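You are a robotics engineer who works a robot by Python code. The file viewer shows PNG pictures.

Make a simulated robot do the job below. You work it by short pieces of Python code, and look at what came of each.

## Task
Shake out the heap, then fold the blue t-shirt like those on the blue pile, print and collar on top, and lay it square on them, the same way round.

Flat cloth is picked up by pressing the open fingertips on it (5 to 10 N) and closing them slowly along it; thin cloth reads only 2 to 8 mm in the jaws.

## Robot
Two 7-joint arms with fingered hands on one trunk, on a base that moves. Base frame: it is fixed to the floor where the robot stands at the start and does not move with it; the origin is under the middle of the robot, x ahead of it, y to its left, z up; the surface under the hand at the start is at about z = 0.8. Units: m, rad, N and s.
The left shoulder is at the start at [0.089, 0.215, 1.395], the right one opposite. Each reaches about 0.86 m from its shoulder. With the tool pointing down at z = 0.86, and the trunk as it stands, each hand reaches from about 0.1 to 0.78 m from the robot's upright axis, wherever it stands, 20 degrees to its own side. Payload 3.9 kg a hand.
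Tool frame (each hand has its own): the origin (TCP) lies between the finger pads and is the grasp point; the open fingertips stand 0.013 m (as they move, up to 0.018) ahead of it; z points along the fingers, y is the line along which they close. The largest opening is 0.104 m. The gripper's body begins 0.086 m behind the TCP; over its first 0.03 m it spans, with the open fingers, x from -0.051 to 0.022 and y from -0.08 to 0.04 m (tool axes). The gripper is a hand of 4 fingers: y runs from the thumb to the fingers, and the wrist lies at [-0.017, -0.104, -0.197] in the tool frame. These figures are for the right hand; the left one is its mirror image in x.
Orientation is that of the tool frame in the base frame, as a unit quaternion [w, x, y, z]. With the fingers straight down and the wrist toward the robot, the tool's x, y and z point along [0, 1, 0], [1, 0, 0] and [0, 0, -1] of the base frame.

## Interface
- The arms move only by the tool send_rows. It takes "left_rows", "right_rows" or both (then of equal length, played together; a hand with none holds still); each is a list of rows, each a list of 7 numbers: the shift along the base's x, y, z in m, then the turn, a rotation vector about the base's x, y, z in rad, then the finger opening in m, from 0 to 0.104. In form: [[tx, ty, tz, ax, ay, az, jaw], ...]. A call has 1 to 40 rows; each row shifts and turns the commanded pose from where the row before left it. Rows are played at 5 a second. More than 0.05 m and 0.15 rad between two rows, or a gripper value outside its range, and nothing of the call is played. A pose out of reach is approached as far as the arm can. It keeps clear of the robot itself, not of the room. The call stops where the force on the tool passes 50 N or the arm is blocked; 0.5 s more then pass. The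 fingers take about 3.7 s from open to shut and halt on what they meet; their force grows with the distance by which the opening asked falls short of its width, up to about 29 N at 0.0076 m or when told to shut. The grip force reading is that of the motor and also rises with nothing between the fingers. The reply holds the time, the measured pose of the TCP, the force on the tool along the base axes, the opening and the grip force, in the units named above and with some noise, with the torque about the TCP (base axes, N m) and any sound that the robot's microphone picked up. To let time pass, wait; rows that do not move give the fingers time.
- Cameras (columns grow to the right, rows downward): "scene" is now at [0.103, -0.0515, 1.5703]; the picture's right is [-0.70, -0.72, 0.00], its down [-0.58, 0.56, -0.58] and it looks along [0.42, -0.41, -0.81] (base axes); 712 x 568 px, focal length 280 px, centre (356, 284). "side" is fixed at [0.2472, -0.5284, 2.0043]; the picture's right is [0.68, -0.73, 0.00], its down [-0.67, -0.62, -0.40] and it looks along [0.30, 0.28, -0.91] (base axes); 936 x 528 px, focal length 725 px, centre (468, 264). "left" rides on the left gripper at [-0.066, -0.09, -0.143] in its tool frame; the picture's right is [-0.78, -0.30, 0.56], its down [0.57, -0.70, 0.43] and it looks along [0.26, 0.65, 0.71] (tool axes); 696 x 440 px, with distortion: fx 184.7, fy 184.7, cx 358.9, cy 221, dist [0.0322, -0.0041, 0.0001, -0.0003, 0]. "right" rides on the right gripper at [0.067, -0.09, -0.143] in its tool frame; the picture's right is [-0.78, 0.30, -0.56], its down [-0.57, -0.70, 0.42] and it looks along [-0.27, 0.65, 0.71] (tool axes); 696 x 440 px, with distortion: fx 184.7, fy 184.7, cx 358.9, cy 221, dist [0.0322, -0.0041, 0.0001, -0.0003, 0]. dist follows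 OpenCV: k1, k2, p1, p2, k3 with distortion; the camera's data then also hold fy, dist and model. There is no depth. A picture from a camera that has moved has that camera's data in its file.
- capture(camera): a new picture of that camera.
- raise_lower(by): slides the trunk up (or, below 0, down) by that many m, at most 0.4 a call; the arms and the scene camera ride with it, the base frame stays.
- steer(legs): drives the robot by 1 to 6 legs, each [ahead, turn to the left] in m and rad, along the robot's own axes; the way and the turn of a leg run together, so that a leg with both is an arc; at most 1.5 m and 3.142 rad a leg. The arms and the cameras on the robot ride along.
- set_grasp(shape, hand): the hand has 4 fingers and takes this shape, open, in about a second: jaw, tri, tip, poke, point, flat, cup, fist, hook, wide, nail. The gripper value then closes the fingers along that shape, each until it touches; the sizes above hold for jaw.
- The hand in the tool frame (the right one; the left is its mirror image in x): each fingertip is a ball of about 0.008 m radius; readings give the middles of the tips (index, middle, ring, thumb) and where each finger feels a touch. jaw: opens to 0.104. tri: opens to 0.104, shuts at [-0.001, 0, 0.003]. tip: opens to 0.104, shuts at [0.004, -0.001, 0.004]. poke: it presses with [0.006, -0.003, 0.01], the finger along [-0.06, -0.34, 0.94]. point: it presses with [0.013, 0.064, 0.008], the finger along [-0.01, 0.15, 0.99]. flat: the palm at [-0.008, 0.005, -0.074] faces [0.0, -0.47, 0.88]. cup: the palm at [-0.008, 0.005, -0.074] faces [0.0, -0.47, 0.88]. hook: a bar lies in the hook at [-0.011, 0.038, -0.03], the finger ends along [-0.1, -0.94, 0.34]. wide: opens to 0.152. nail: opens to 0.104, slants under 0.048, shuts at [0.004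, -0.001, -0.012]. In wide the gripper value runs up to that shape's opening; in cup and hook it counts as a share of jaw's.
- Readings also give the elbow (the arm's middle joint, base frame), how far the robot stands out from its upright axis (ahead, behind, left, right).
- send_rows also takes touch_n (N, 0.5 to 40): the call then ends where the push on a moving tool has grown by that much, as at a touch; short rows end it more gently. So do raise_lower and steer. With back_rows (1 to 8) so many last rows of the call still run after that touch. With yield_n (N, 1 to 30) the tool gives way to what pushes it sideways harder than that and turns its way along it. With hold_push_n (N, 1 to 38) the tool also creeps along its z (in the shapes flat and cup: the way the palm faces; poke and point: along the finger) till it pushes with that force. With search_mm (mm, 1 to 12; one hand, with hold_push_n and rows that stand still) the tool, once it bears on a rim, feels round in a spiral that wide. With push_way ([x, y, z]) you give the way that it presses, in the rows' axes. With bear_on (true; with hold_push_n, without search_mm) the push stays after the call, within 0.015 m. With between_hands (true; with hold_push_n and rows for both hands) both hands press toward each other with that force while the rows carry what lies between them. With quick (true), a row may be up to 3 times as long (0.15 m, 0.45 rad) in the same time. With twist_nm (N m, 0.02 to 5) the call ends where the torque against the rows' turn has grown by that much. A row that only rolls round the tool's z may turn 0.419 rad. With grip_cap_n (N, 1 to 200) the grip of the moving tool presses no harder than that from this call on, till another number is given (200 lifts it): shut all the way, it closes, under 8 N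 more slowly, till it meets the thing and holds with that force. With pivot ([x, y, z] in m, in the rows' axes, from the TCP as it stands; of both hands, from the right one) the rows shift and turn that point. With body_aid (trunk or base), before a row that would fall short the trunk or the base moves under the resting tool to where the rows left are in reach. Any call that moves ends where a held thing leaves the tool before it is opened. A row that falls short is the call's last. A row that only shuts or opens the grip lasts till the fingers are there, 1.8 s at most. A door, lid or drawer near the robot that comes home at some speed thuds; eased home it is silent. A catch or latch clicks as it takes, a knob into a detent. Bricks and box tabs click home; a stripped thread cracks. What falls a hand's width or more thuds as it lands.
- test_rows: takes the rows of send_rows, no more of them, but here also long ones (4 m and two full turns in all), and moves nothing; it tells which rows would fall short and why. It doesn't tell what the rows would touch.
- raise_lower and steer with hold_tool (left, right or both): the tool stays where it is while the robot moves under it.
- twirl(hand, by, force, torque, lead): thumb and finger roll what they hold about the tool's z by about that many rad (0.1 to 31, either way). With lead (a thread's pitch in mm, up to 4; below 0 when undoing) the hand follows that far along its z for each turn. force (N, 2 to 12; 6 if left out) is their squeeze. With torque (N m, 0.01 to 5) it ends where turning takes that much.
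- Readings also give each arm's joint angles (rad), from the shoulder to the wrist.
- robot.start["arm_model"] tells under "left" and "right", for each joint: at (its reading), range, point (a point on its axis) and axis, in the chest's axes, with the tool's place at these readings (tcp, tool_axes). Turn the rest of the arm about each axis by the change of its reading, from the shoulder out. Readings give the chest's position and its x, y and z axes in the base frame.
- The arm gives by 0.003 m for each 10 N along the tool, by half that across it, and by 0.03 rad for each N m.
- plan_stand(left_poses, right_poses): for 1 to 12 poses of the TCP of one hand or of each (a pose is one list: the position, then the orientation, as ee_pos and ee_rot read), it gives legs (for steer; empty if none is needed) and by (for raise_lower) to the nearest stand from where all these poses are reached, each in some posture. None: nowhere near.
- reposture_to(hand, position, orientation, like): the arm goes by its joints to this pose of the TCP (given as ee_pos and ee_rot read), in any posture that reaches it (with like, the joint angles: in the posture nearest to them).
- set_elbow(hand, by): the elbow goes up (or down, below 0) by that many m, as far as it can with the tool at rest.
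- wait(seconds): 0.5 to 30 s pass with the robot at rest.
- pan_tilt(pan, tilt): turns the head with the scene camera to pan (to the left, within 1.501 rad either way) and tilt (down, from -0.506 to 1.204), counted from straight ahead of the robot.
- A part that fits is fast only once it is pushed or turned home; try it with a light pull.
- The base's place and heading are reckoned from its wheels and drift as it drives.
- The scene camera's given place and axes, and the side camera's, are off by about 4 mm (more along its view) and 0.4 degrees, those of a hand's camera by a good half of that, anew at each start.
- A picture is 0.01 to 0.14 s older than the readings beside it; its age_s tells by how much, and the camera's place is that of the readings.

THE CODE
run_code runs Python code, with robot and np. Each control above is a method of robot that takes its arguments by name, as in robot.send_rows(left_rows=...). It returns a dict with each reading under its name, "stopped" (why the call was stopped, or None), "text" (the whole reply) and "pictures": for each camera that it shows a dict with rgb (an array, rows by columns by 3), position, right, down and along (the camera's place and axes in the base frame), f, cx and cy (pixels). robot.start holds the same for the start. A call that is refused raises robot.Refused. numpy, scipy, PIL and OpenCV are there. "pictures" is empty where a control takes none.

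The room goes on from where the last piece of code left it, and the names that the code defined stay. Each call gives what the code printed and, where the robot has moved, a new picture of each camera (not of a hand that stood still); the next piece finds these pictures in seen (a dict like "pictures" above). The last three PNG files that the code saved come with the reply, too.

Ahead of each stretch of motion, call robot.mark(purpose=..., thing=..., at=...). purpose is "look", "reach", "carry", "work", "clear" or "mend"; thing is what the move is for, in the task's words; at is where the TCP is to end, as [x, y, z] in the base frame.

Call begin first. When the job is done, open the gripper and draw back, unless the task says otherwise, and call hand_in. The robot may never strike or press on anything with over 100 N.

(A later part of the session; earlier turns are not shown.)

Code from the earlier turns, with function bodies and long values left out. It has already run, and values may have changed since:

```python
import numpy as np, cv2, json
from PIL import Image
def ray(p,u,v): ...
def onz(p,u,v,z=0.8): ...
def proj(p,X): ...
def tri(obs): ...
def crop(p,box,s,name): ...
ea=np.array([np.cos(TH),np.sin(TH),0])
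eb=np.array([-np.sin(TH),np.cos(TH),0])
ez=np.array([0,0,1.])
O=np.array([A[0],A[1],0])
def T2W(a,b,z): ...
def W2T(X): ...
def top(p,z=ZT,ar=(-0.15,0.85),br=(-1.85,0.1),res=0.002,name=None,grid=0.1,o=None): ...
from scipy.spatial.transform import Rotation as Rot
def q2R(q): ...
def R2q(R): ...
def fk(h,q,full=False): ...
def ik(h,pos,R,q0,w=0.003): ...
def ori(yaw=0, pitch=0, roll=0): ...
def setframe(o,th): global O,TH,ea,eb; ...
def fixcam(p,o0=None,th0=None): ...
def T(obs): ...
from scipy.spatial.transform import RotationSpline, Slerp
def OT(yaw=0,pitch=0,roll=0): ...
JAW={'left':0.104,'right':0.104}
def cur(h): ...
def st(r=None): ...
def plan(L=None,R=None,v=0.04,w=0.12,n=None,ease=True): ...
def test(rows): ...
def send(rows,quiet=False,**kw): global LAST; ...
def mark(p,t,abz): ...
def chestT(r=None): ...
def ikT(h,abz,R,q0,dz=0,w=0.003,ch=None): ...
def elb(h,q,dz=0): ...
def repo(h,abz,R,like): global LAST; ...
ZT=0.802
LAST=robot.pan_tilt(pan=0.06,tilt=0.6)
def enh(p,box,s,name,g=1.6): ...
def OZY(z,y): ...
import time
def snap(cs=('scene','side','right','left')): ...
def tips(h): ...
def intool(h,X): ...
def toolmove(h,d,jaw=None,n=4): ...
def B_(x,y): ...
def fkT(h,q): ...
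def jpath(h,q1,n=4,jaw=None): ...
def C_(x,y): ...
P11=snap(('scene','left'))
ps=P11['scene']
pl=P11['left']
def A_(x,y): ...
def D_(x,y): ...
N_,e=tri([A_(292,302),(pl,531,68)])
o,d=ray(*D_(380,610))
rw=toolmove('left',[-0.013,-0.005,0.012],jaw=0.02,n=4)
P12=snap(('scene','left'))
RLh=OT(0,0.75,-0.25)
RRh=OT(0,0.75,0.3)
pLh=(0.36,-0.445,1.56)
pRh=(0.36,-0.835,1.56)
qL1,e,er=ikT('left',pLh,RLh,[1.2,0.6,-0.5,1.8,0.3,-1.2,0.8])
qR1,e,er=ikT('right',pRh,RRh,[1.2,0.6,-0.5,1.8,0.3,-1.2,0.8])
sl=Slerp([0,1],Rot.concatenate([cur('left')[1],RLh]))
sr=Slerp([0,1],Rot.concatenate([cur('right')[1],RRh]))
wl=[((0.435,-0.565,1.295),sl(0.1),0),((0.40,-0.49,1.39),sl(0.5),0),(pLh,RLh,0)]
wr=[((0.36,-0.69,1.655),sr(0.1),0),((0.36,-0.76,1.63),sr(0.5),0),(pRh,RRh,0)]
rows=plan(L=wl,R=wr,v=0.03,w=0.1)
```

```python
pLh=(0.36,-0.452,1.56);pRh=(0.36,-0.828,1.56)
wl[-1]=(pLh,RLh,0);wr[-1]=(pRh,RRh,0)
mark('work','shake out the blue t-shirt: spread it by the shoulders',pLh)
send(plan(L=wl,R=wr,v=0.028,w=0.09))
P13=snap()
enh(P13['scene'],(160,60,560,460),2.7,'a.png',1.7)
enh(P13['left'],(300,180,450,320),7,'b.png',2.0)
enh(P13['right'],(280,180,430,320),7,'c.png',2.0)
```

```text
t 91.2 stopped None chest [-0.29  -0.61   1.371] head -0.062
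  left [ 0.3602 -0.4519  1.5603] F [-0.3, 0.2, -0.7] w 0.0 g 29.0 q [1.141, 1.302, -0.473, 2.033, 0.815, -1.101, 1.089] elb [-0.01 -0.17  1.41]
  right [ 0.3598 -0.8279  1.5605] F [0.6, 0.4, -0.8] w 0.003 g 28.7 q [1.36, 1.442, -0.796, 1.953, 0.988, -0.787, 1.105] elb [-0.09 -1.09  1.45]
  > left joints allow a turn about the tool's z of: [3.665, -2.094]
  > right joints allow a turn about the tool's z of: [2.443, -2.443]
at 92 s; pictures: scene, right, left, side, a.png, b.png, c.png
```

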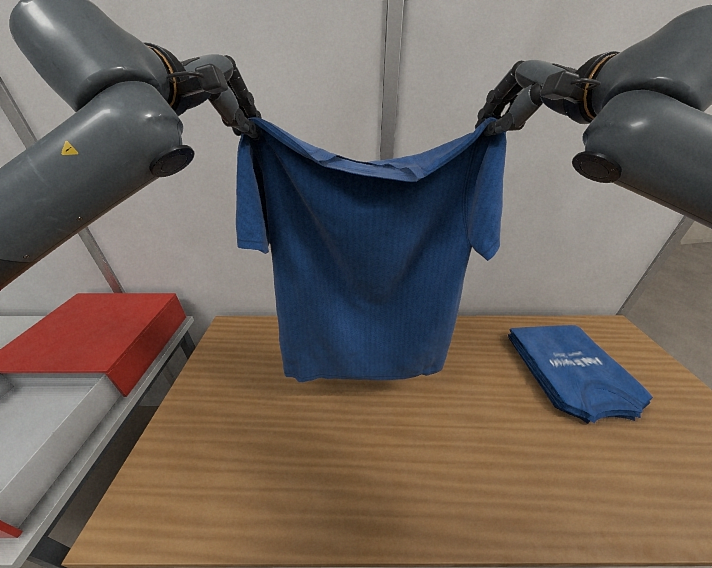

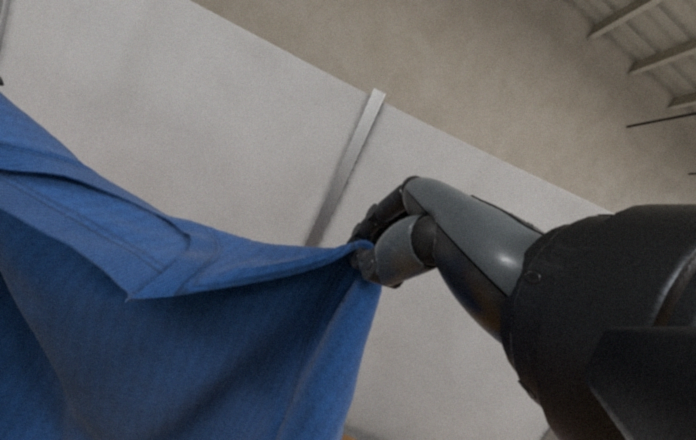

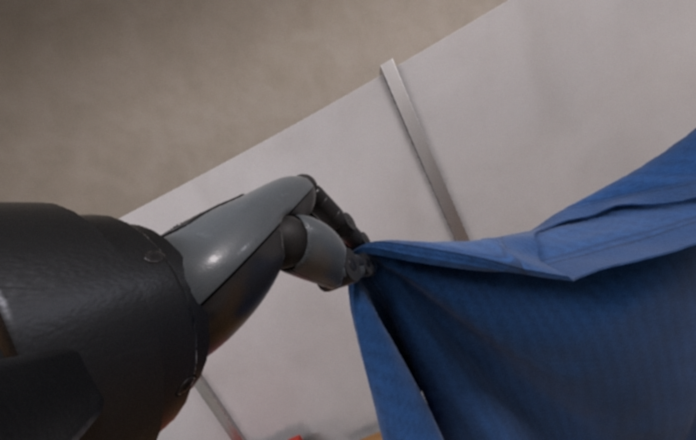

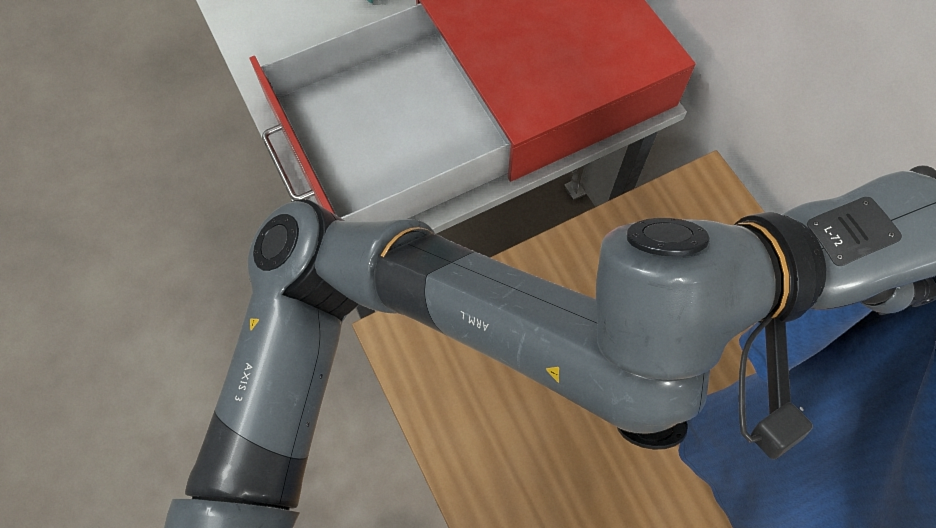

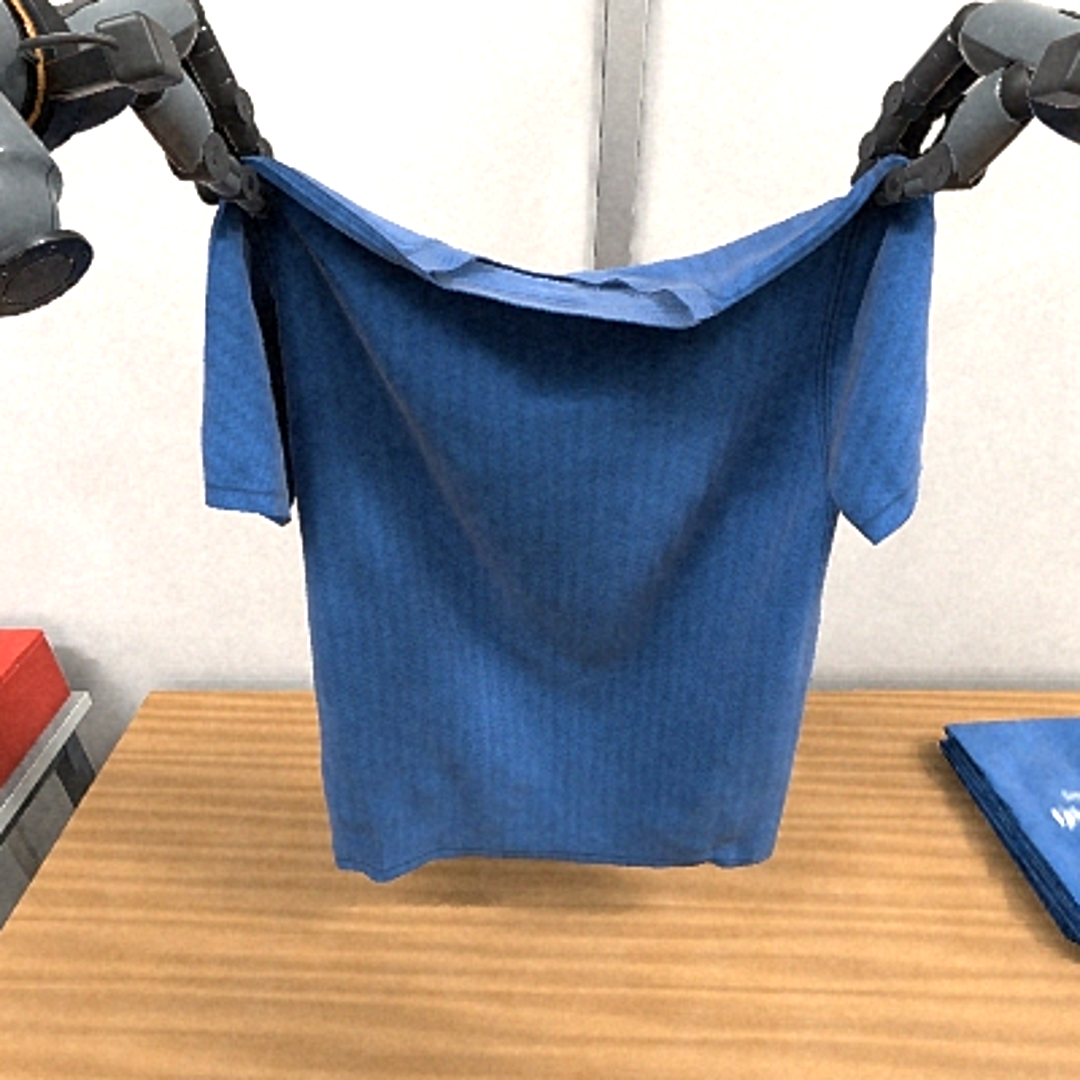

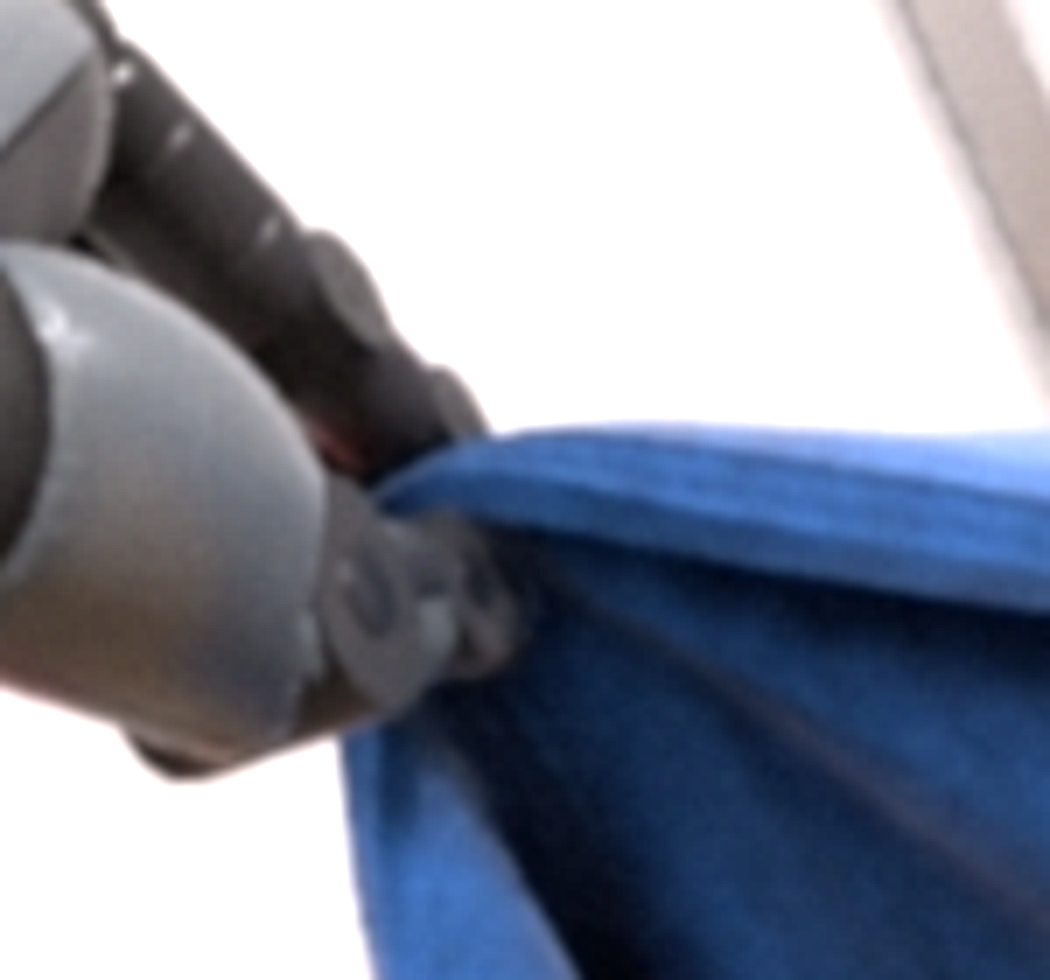

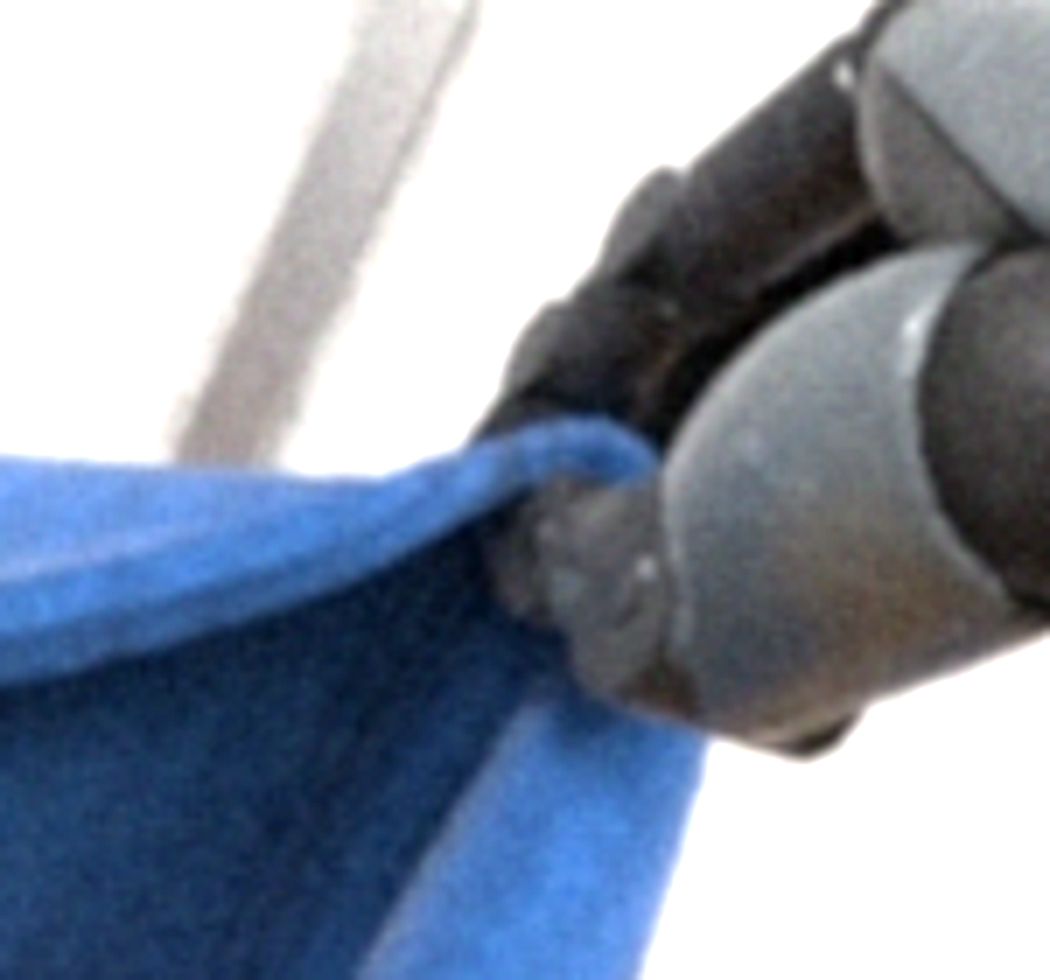

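```python
ps=P13['scene']
def ona(p,u,v,a):
    o,d=ray(p,u,v);s=(a-(o-O)@ea)/(d@ea);return o+d*s
for n,(x,y) in dict(hemL=(338,865),hemM=(560,860),hemR=(768,860),pitL=(296,500),pitR=(838,510),tipL=(206,505),tipL2=(285,522),tipR=(875,543),pinchL=(262,185),pinchR=(872,190)).items():
    print(n,[np.round(W2T(ona(ps,160+x/2.7,60+y/2.7-2,a)),3) for a in (0.34,0.38)])
print(proj(ps,LAST['left_ee_pos']),proj(ps,LAST['right_ee_pos']),LAST['stands out'])
```

```text
hemL [array([ 0.34 , -0.417,  0.951]), array([ 0.38 , -0.401,  0.898])]
hemM [array([ 0.34 , -0.643,  0.96 ]), array([ 0.38 , -0.646,  0.907])]
hemR [array([ 0.34 , -0.854,  0.96 ]), array([ 0.38 , -0.873,  0.908])]
pitL [array([ 0.34 , -0.445,  1.362]), array([ 0.38 , -0.432,  1.342])]
pitR [array([ 0.34 , -0.834,  1.354]), array([ 0.38 , -0.852,  1.334])]
tipL [array([ 0.34 , -0.38 ,  1.357]), array([ 0.38 , -0.361,  1.338])]
tipL2 [array([ 0.34 , -0.434,  1.344]), array([ 0.38 , -0.42 ,  1.323])]
tipR [array([ 0.34 , -0.867,  1.327]), array([ 0.38 , -0.888,  1.305])]
pinchL [array([ 0.34 , -0.46 ,  1.558]), array([ 0.38 , -0.448,  1.555])]
pinchR [array([ 0.34 , -0.807,  1.556]), array([ 0.38 , -0.822,  1.552])]
[[255.38985509 123.83972555]] [[492.50479289 123.81200466]] [0.69, 0.24, 0.53, 0.53]
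at 92 s; pictures: none, as the robot has not moved
```

```python
mark('work','shake out the blue t-shirt',(0.36,-0.44,1.56))
def both(ds,jaw=0.0,spread=None):
    L=[];R=[]
    for i,d in enumerate(ds):
        s=0 if spread is None else spread[i]
        v=d[0]*ea+d[1]*eb+d[2]*ez
        L.append([*(v+s*eb),0,0,0,jaw]);R.append([*(v-s*eb),0,0,0,jaw])
    return {'left_rows':L,'right_rows':R}
ds=[(0,0,0.015),(0,0,0.025),(0,0,0.02),(0,0,0),(-0.02,0,-0.10),(0,0,0),(0.02,0,0.10),(0,0,0),(-0.02,0,-0.10),(0,0,0),(0.02,0,0.06),(0,0,0),(0,0,0)]
sp=[0.004,0.004,0.003]+[0]*10
send(both(ds,spread=sp),quick=True)
time.sleep(2.5)
P14=snap(('scene',))
enh(P14['scene'],(160,40,560,440),2.7,'a.png',1.7)
```

```text
t 95.8 stopped None chest [-0.29  -0.61   1.369] head -0.062
  left [ 0.3599 -0.4413  1.5803] F [-0.4, 0.3, -0.5] w 0.0 g 28.5 q [1.101, 1.049, -0.251, 1.967, 0.74, -1.299, 0.88] elb [ 0.03 -0.2   1.37]
  right [ 0.3586 -0.8385  1.5801] F [0.1, 0.8, -1.1] w 0.003 g 28.9 q [1.419, 1.45, -0.805, 1.908, 1.073, -0.798, 1.035] elb [-0.09 -1.08  1.46]
  > left_mean force: [0.02, -0.24, -0.04]
  > right_mean force: [0.87, 0.49, -0.46]
  > left joints allow a turn about the tool's z of: [3.491, -2.269]
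  > right joints allow a turn about the tool's z of: [2.793, -2.094]
at 99 s; pictures: scene, right, left, side, a.png
```

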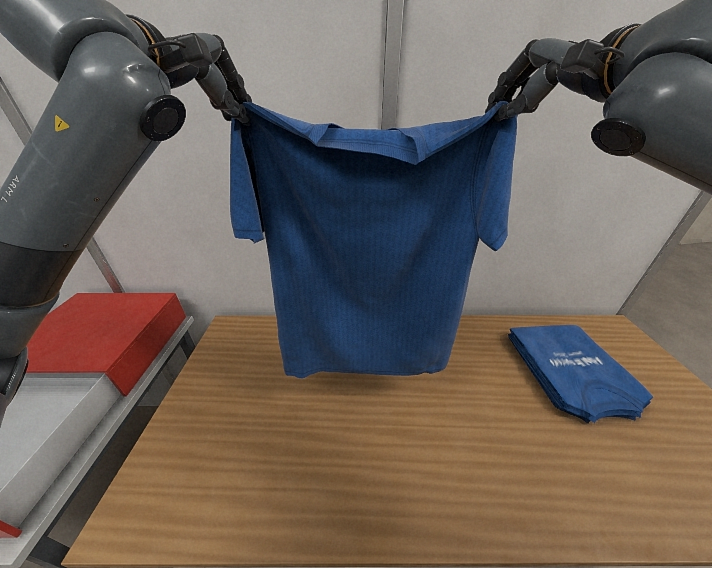

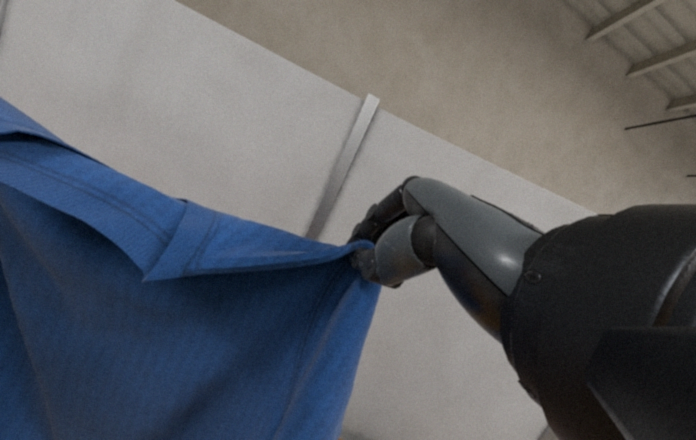

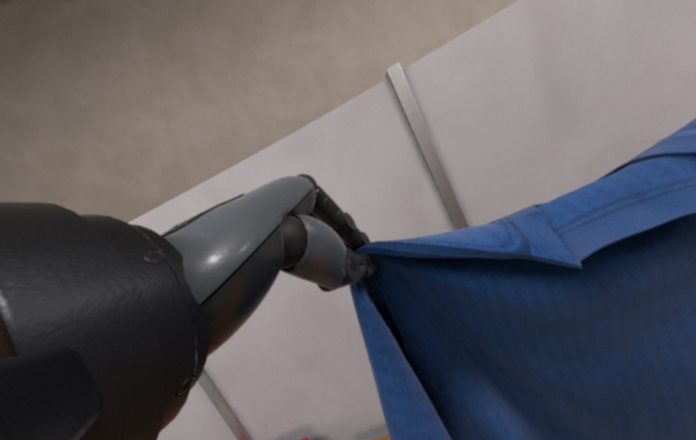

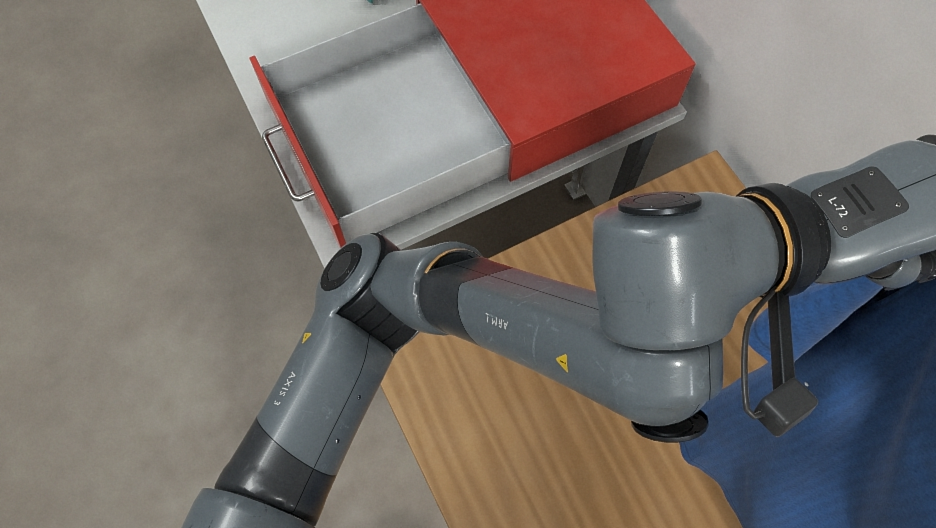

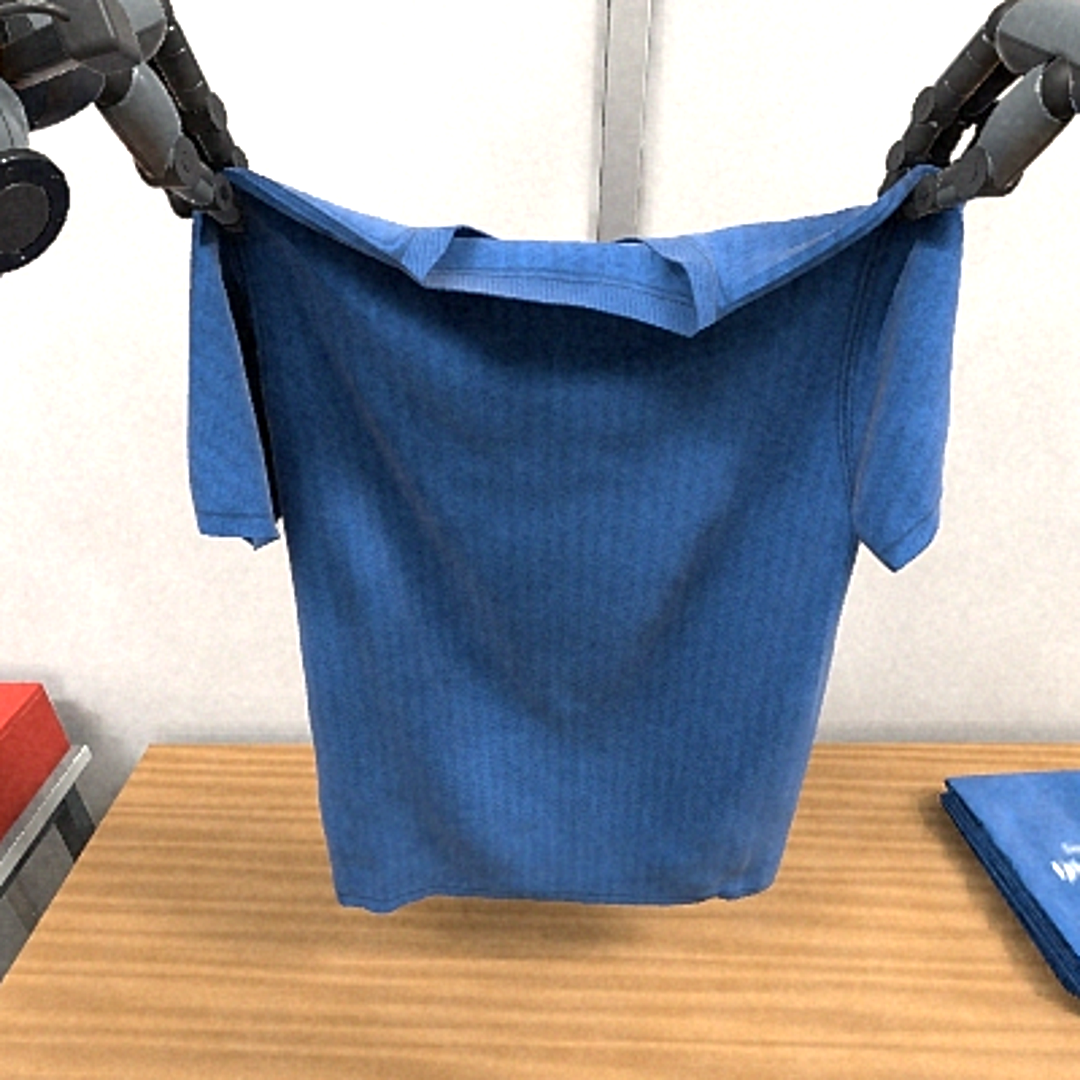

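```python
mark('work','lay the blue t-shirt flat, face down',(0.62,-0.395,0.82))
LAST=robot.steer(legs=[[-0.27,0.062]]);st()
cb=W2T(LAST['chest position'])[1];print(cb)
RL2=OT(0,0.6,-0.25);RR2=OT(0,0.6,0.25)
rows=plan(L=[((-0.045,cb+0.203,1.56),None,0),((-0.06,cb+0.205,1.40),RL2,0)],R=[((-0.045,cb-0.203,1.56),None,0),((-0.06,cb-0.205,1.40),RR2,0)],v=0.025)
t=test(rows)
```

```text
t 101.6 stopped None chest [-0.561 -0.602  1.369] head 0.004
  left [ 0.0766 -0.3924  1.5807] F [-0.6, 0.1, -0.8] w 0.0 g 28.9 q [1.101, 1.049, -0.251, 1.967, 0.74, -1.297, 0.88] elb [-0.27 -0.18  1.37]
  right [ 0.1006 -0.7889  1.5807] F [0.7, 0.7, -1.2] w 0.003 g 29.0 q [1.419, 1.45, -0.805, 1.908, 1.073, -0.798, 1.035] elb [-0.33 -1.06  1.46]
-0.6015902180775673
test 14 every row is in reach
left fingertips at the last pose, as now bent (base frame): [[0.243, -0.448, 1.4], [0.251, -0.432, 1.395], [0.254, -0.414, 1.394], [0.236, -0.439, 1.393]]
right fingertips at the last pose, as now bent (base frame): [[0.121, -0.822, 1.405], [0.116, -0.84, 1.4], [0.107, -0.857, 1.397], [0.109, -0.827, 1.4]]
at 102 s; pictures: scene, right, left, side
```

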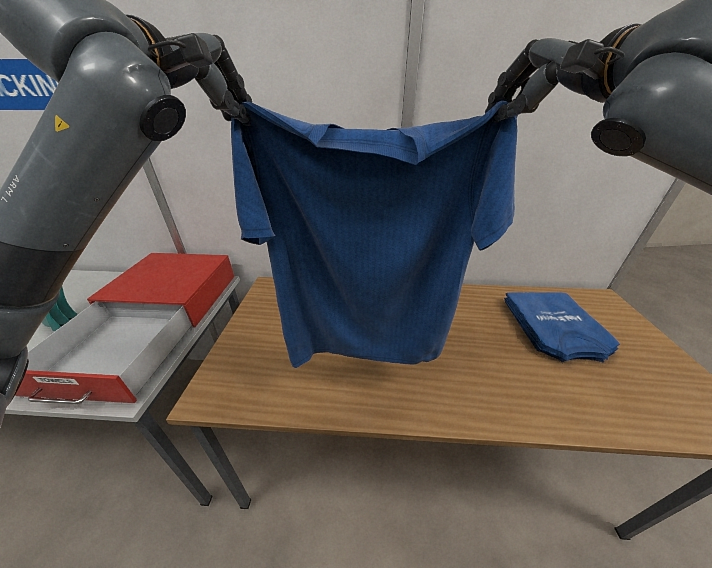

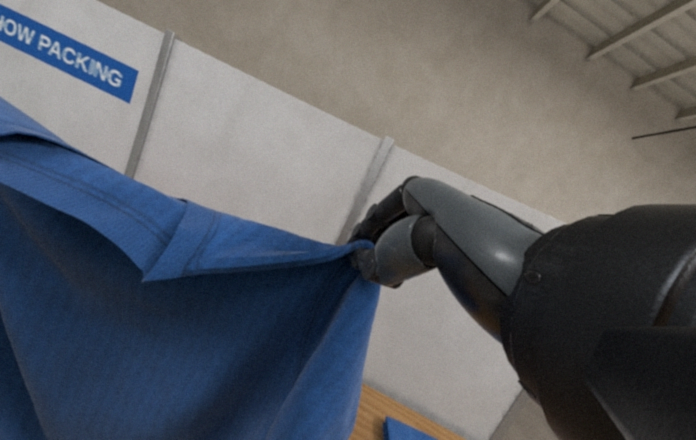

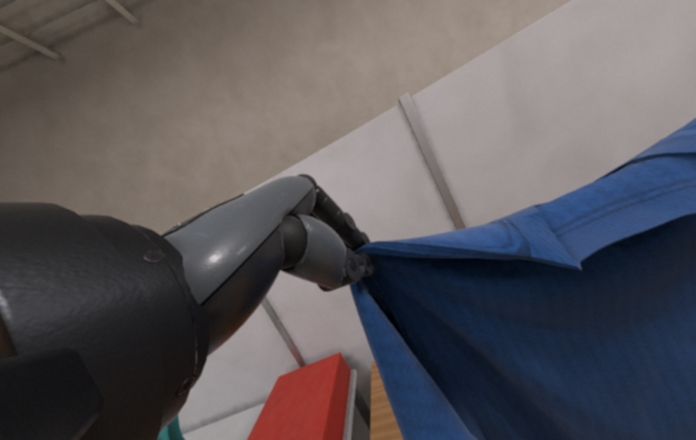

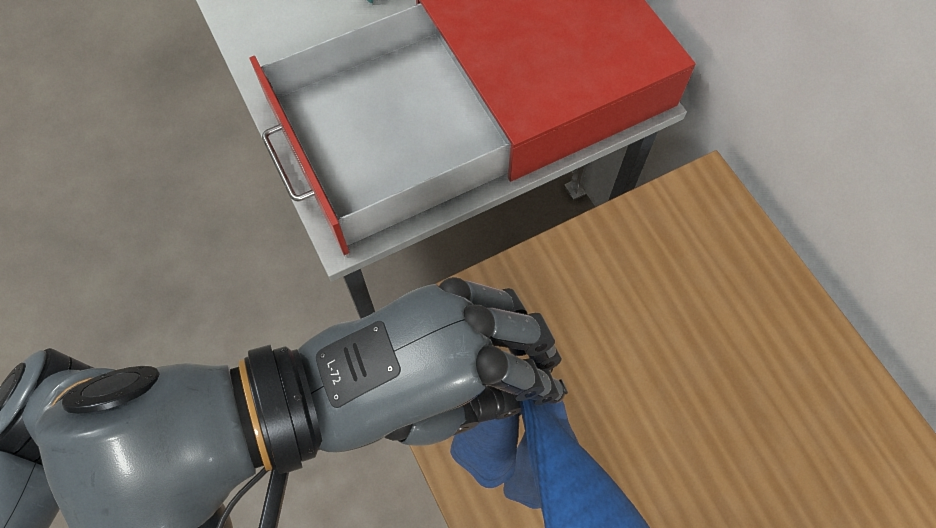

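```python
p=seen['scene']
for uv in [(167,421-2),(700,455-2),(258,277-2),(609,289-2)]: print(np.round(W2T(onz(p,*uv,ZT)),3))
rows=plan(L=[((-0.055,cb+0.203,1.565),None,0),((-0.07,cb+0.205,1.40),RL2,0)],R=[((-0.055,cb-0.203,1.565),None,0),((-0.07,cb-0.205,1.40),RR2,0)],v=0.022)
send(rows)
```

```text
[ 0.002 -0.008  0.802]
[ 0.002 -1.492  0.802]
[0.795 0.003 0.802]
[ 0.799 -1.777  0.802]
t 112.1 stopped None chest [-0.56  -0.601  1.369] head 0.004
  left [-0.0695 -0.3966  1.4223] F [-0.7, -0.2, -0.7] w 0.0 g 29.0 q [0.857, -0.237, 0.229, 2.512, -0.105, -2.0, -0.045] elb [-0.27 -0.47  1.2 ]
  right [-0.0691 -0.806   1.424 ] F [0.8, 0.9, -0.9] w 0.0027 g 28.9 q [0.88, -0.246, 0.262, 2.508, -0.094, -2.016, -0.065] elb [-0.26 -0.72  1.2 ]
  > left hand out of reach, approached as far as the arm can: row 16 (row 16: the arm would meet the robot's body; short by 0.01 m and 0.0 rad)
  > right hand out of reach, approached as far as the arm can: row 16 (row 16: the arm would meet the robot's body; short by 0.012 m and 0.017 rad)
  > left joints allow a turn about the tool's z of: [0.0, 0.0]
  > right joints allow a turn about the tool's z of: [0.0, 0.0]
at 112 s; pictures: scene, right, left, side
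```

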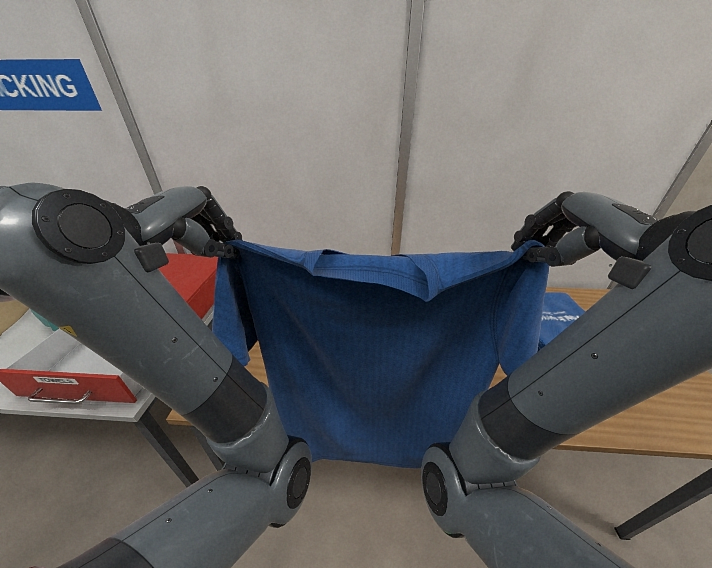

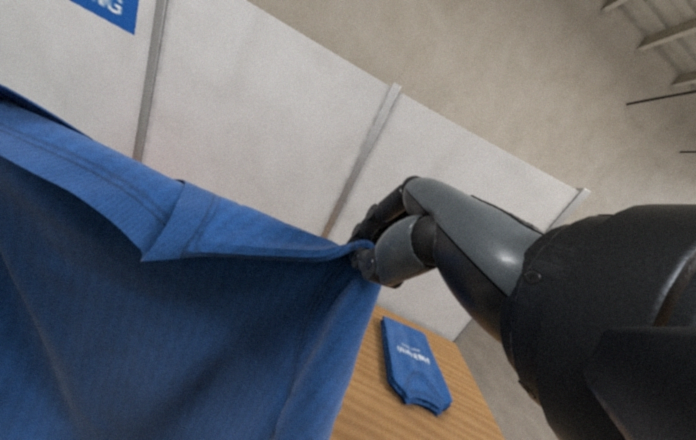

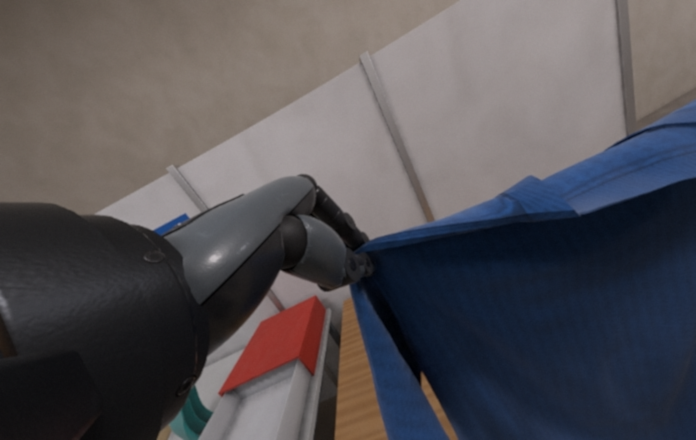

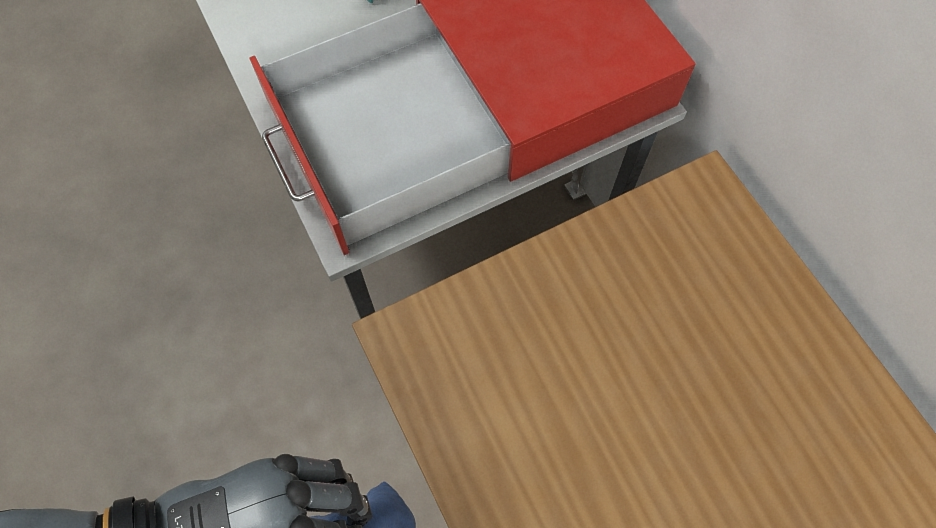

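```python
st();print(JAW,cb)
r=robot.capture(camera='scene');print({k:r[k] for k in r if k in('time_s','left_ee_pos','right_ee_pos')})
p=r['pictures']['scene'];Image.fromarray(p['rgb']).save('a.png')
rows=plan(L=[((0.06,cb+0.205,1.36),OT(0,0.6,-0.25),0)],R=[((0.06,cb-0.205,1.36),OT(0,0.6,0.25),0)],v=0.025)
t=test(rows)
```

```text
t 112.1 stopped None chest [-0.56  -0.601  1.369] head 0.004
  left [-0.0695 -0.3966  1.4223] F [-0.7, -0.2, -0.7] w 0.0 g 29.0 q [0.857, -0.237, 0.229, 2.512, -0.105, -2.0, -0.045] elb [-0.27 -0.47  1.2 ]
  right [-0.0691 -0.806   1.424 ] F [0.8, 0.9, -0.9] w 0.0027 g 28.9 q [0.88, -0.246, 0.262, 2.508, -0.094, -2.016, -0.065] elb [-0.26 -0.72  1.2 ]
  > left hand out of reach, approached as far as the arm can: row 16 (row 16: the arm would meet the robot's body; short by 0.01 m and 0.0 rad)
  > right hand out of reach, approached as far as the arm can: row 16 (row 16: the arm would meet the robot's body; short by 0.012 m and 0.017 rad)
  > left joints allow a turn about the tool's z of: [0.0, 0.0]
  > right joints allow a turn about the tool's z of: [0.0, 0.0]
{'left': 0.0, 'right': 0.0} -0.6015902180775673
{}
test 8 every row is in reach
left fingertips at the last pose, as now bent (base frame): [[0.357, -0.487, 1.36], [0.364, -0.471, 1.356], [0.368, -0.452, 1.354], [0.35, -0.477, 1.353]]
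right fingertips at the last pose, as now bent (base frame): [[0.234, -0.861, 1.364], [0.229, -0.879, 1.36], [0.22, -0.896, 1.356], [0.222, -0.866, 1.36]]
at 115 s; pictures: scene, side, a.png
```

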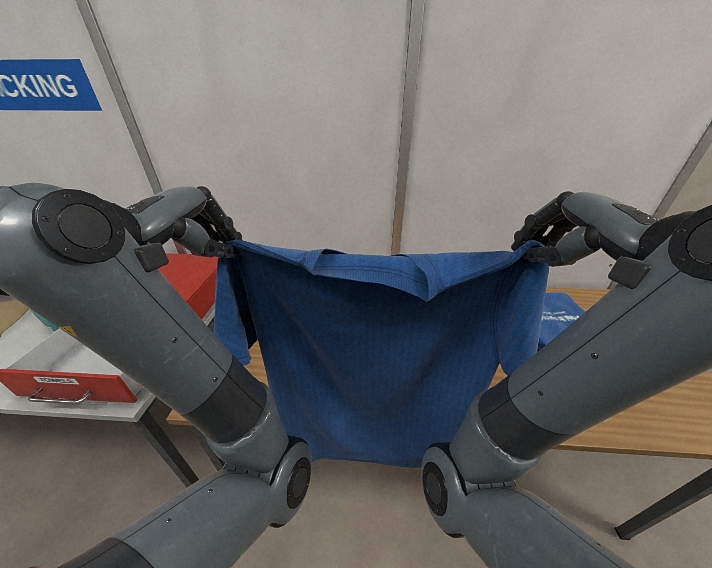

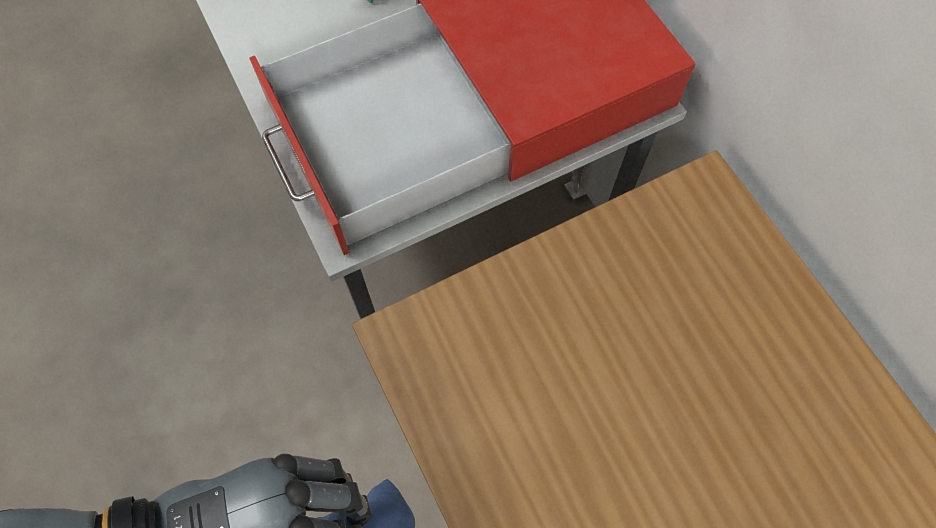

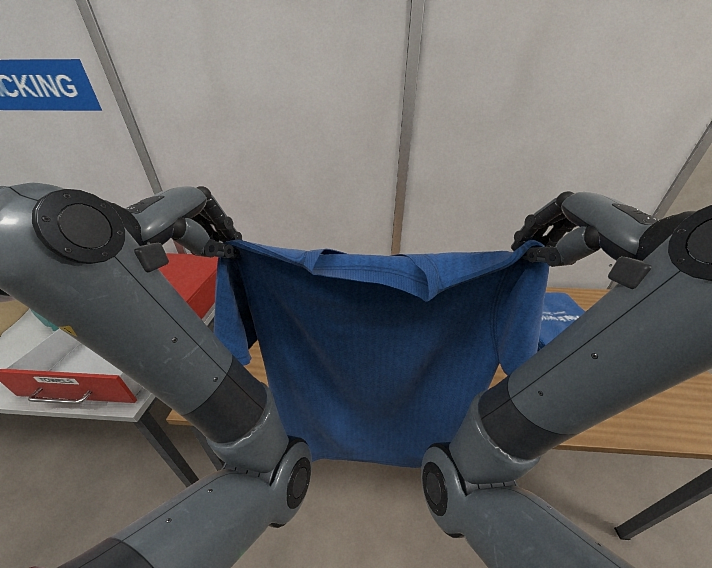

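```python
mark('work','lay the blue t-shirt flat, face down',(0.62,cb+0.205,0.82))
LAST=robot.raise_lower(by=-0.25);st()
rows=plan(L=[((0.02,cb+0.205,1.10),OT(0,0.55,-0.25),0),((0.075,cb+0.205,1.0),OT(0,0.45,-0.2),0)],R=[((0.02,cb-0.205,1.10),OT(0,0.55,0.25),0),((0.075,cb-0.205,1.0),OT(0,0.45,0.2),0)],v=0.03)
t=test(rows)
if 'every row' in t: send(rows)
```

```text
t 118.5 stopped None chest [-0.561 -0.601  1.12 ] head 0.004
  left [-0.0703 -0.3969  1.1735] F [-0.7, -0.2, -0.5] w 0.0 g 29.3 q [0.864, -0.248, 0.23, 2.51, -0.117, -2.0, -0.054] elb [-0.27 -0.48  0.95]
  right [-0.0701 -0.8061  1.175 ] F [0.6, 0.8, -0.9] w 0.0027 g 28.9 q [0.887, -0.253, 0.265, 2.508, -0.103, -2.016, -0.073] elb [-0.26 -0.72  0.95]
test 10 every row is in reach
left fingertips at the last pose, as now bent (base frame): [[0.372, -0.492, 0.997], [0.378, -0.475, 0.994], [0.381, -0.457, 0.994], [0.364, -0.481, 0.993]]
right fingertips at the last pose, as now bent (base frame): [[0.25, -0.866, 1.001], [0.244, -0.884, 0.998], [0.234, -0.901, 0.995], [0.237, -0.871, 0.998]]
t 121.1 stopped None chest [-0.56  -0.602  1.119] head 0.004
  left [ 0.0757 -0.3958  0.9984] F [-0.8, 0.0, -0.5] w 0.0 g 28.6 q [0.405, 0.236, -0.04, 2.098, 0.218, -1.344, 0.335] elb [-0.34 -0.32  0.87]
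  right [ 0.0755 -0.8059  0.9991] F [0.7, 1.0, -0.6] w 0.0027 g 28.8 q [0.403, 0.223, -0.03, 2.103, 0.215, -1.353, 0.321] elb [-0.34 -0.88  0.87]
  > left joints allow a turn about the tool's z of: [3.84, -1.745]
  > right joints allow a turn about the tool's z of: [1.745, -3.84]
at 121 s; pictures: scene, right, left, side
```

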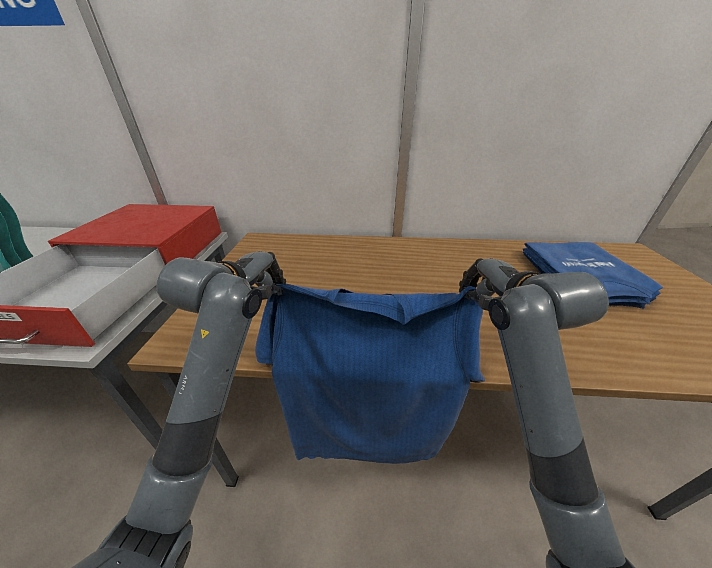

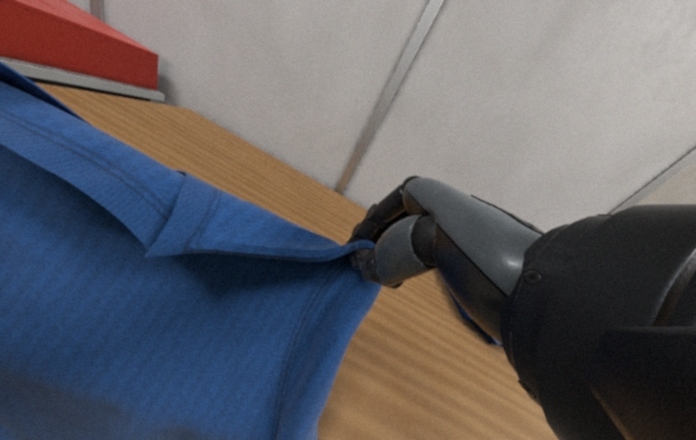

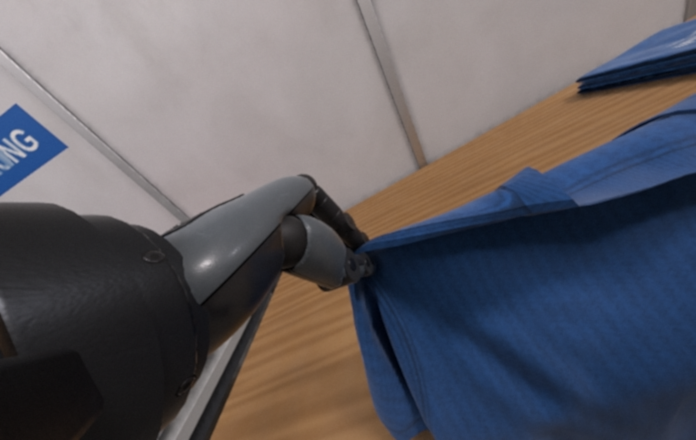

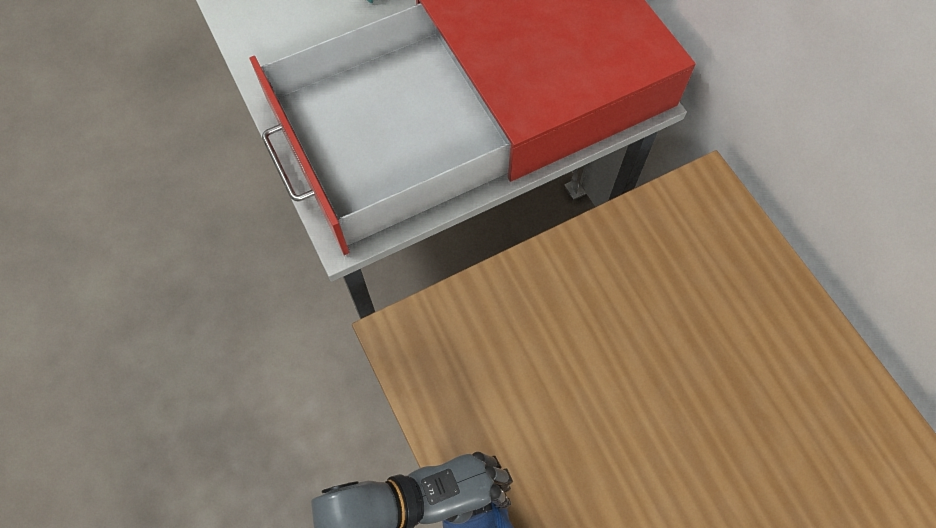

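```python
RL3=OT(0,0.33,-0.12);RR3=OT(0,0.33,0.12)
print(ikT('left',(0.22,cb+0.205,0.90),RL3,LAST['left_joint angles']))
rows=plan(L=[((0.225,cb+0.205,0.90),RL3,0)],R=[((0.225,cb-0.205,0.90),RR3,0)],v=0.03)
t=test(rows)
if 'every row' in t: send(rows)
print(LAST['stands out'])
```

```text
(array([ 0.70987559,  0.24501342, -0.11175536,  1.34080861,  0.20386272,
       -1.01797832,  0.30949771]), np.float64(5.471611145634887e-05), np.float64(3.353283563138087e-05))
test 8 every row is in reach
left fingertips at the last pose, as now bent (base frame): [[0.513, -0.541, 0.898], [0.518, -0.524, 0.895], [0.521, -0.505, 0.897], [0.504, -0.53, 0.895]]
right fingertips at the last pose, as now bent (base frame): [[0.392, -0.915, 0.9], [0.384, -0.933, 0.898], [0.374, -0.95, 0.898], [0.379, -0.92, 0.899]]
t 125.4 stopped None chest [-0.56  -0.602  1.119] head 0.004
  left [ 0.2254 -0.3974  0.9009] F [-1.1, 0.1, -0.4] w 0.0 g 28.9 q [0.726, 0.244, -0.108, 1.314, 0.213, -1.004, 0.3] elb [-0.26 -0.34  0.93]
  right [ 0.2255 -0.8068  0.8988] F [0.1, 1.0, -0.3] w 0.0027 g 29.6 q [0.716, 0.236, -0.091, 1.321, 0.192, -1.007, 0.298] elb [-0.26 -0.86  0.93]
  > left joints allow a turn about the tool's z of: [1.222, -1.571]
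  > right joints allow a turn about the tool's z of: [1.571, -1.222]
[0.82, 0.24, 0.32, 0.32]
at 126 s; pictures: scene, right, left, side
```

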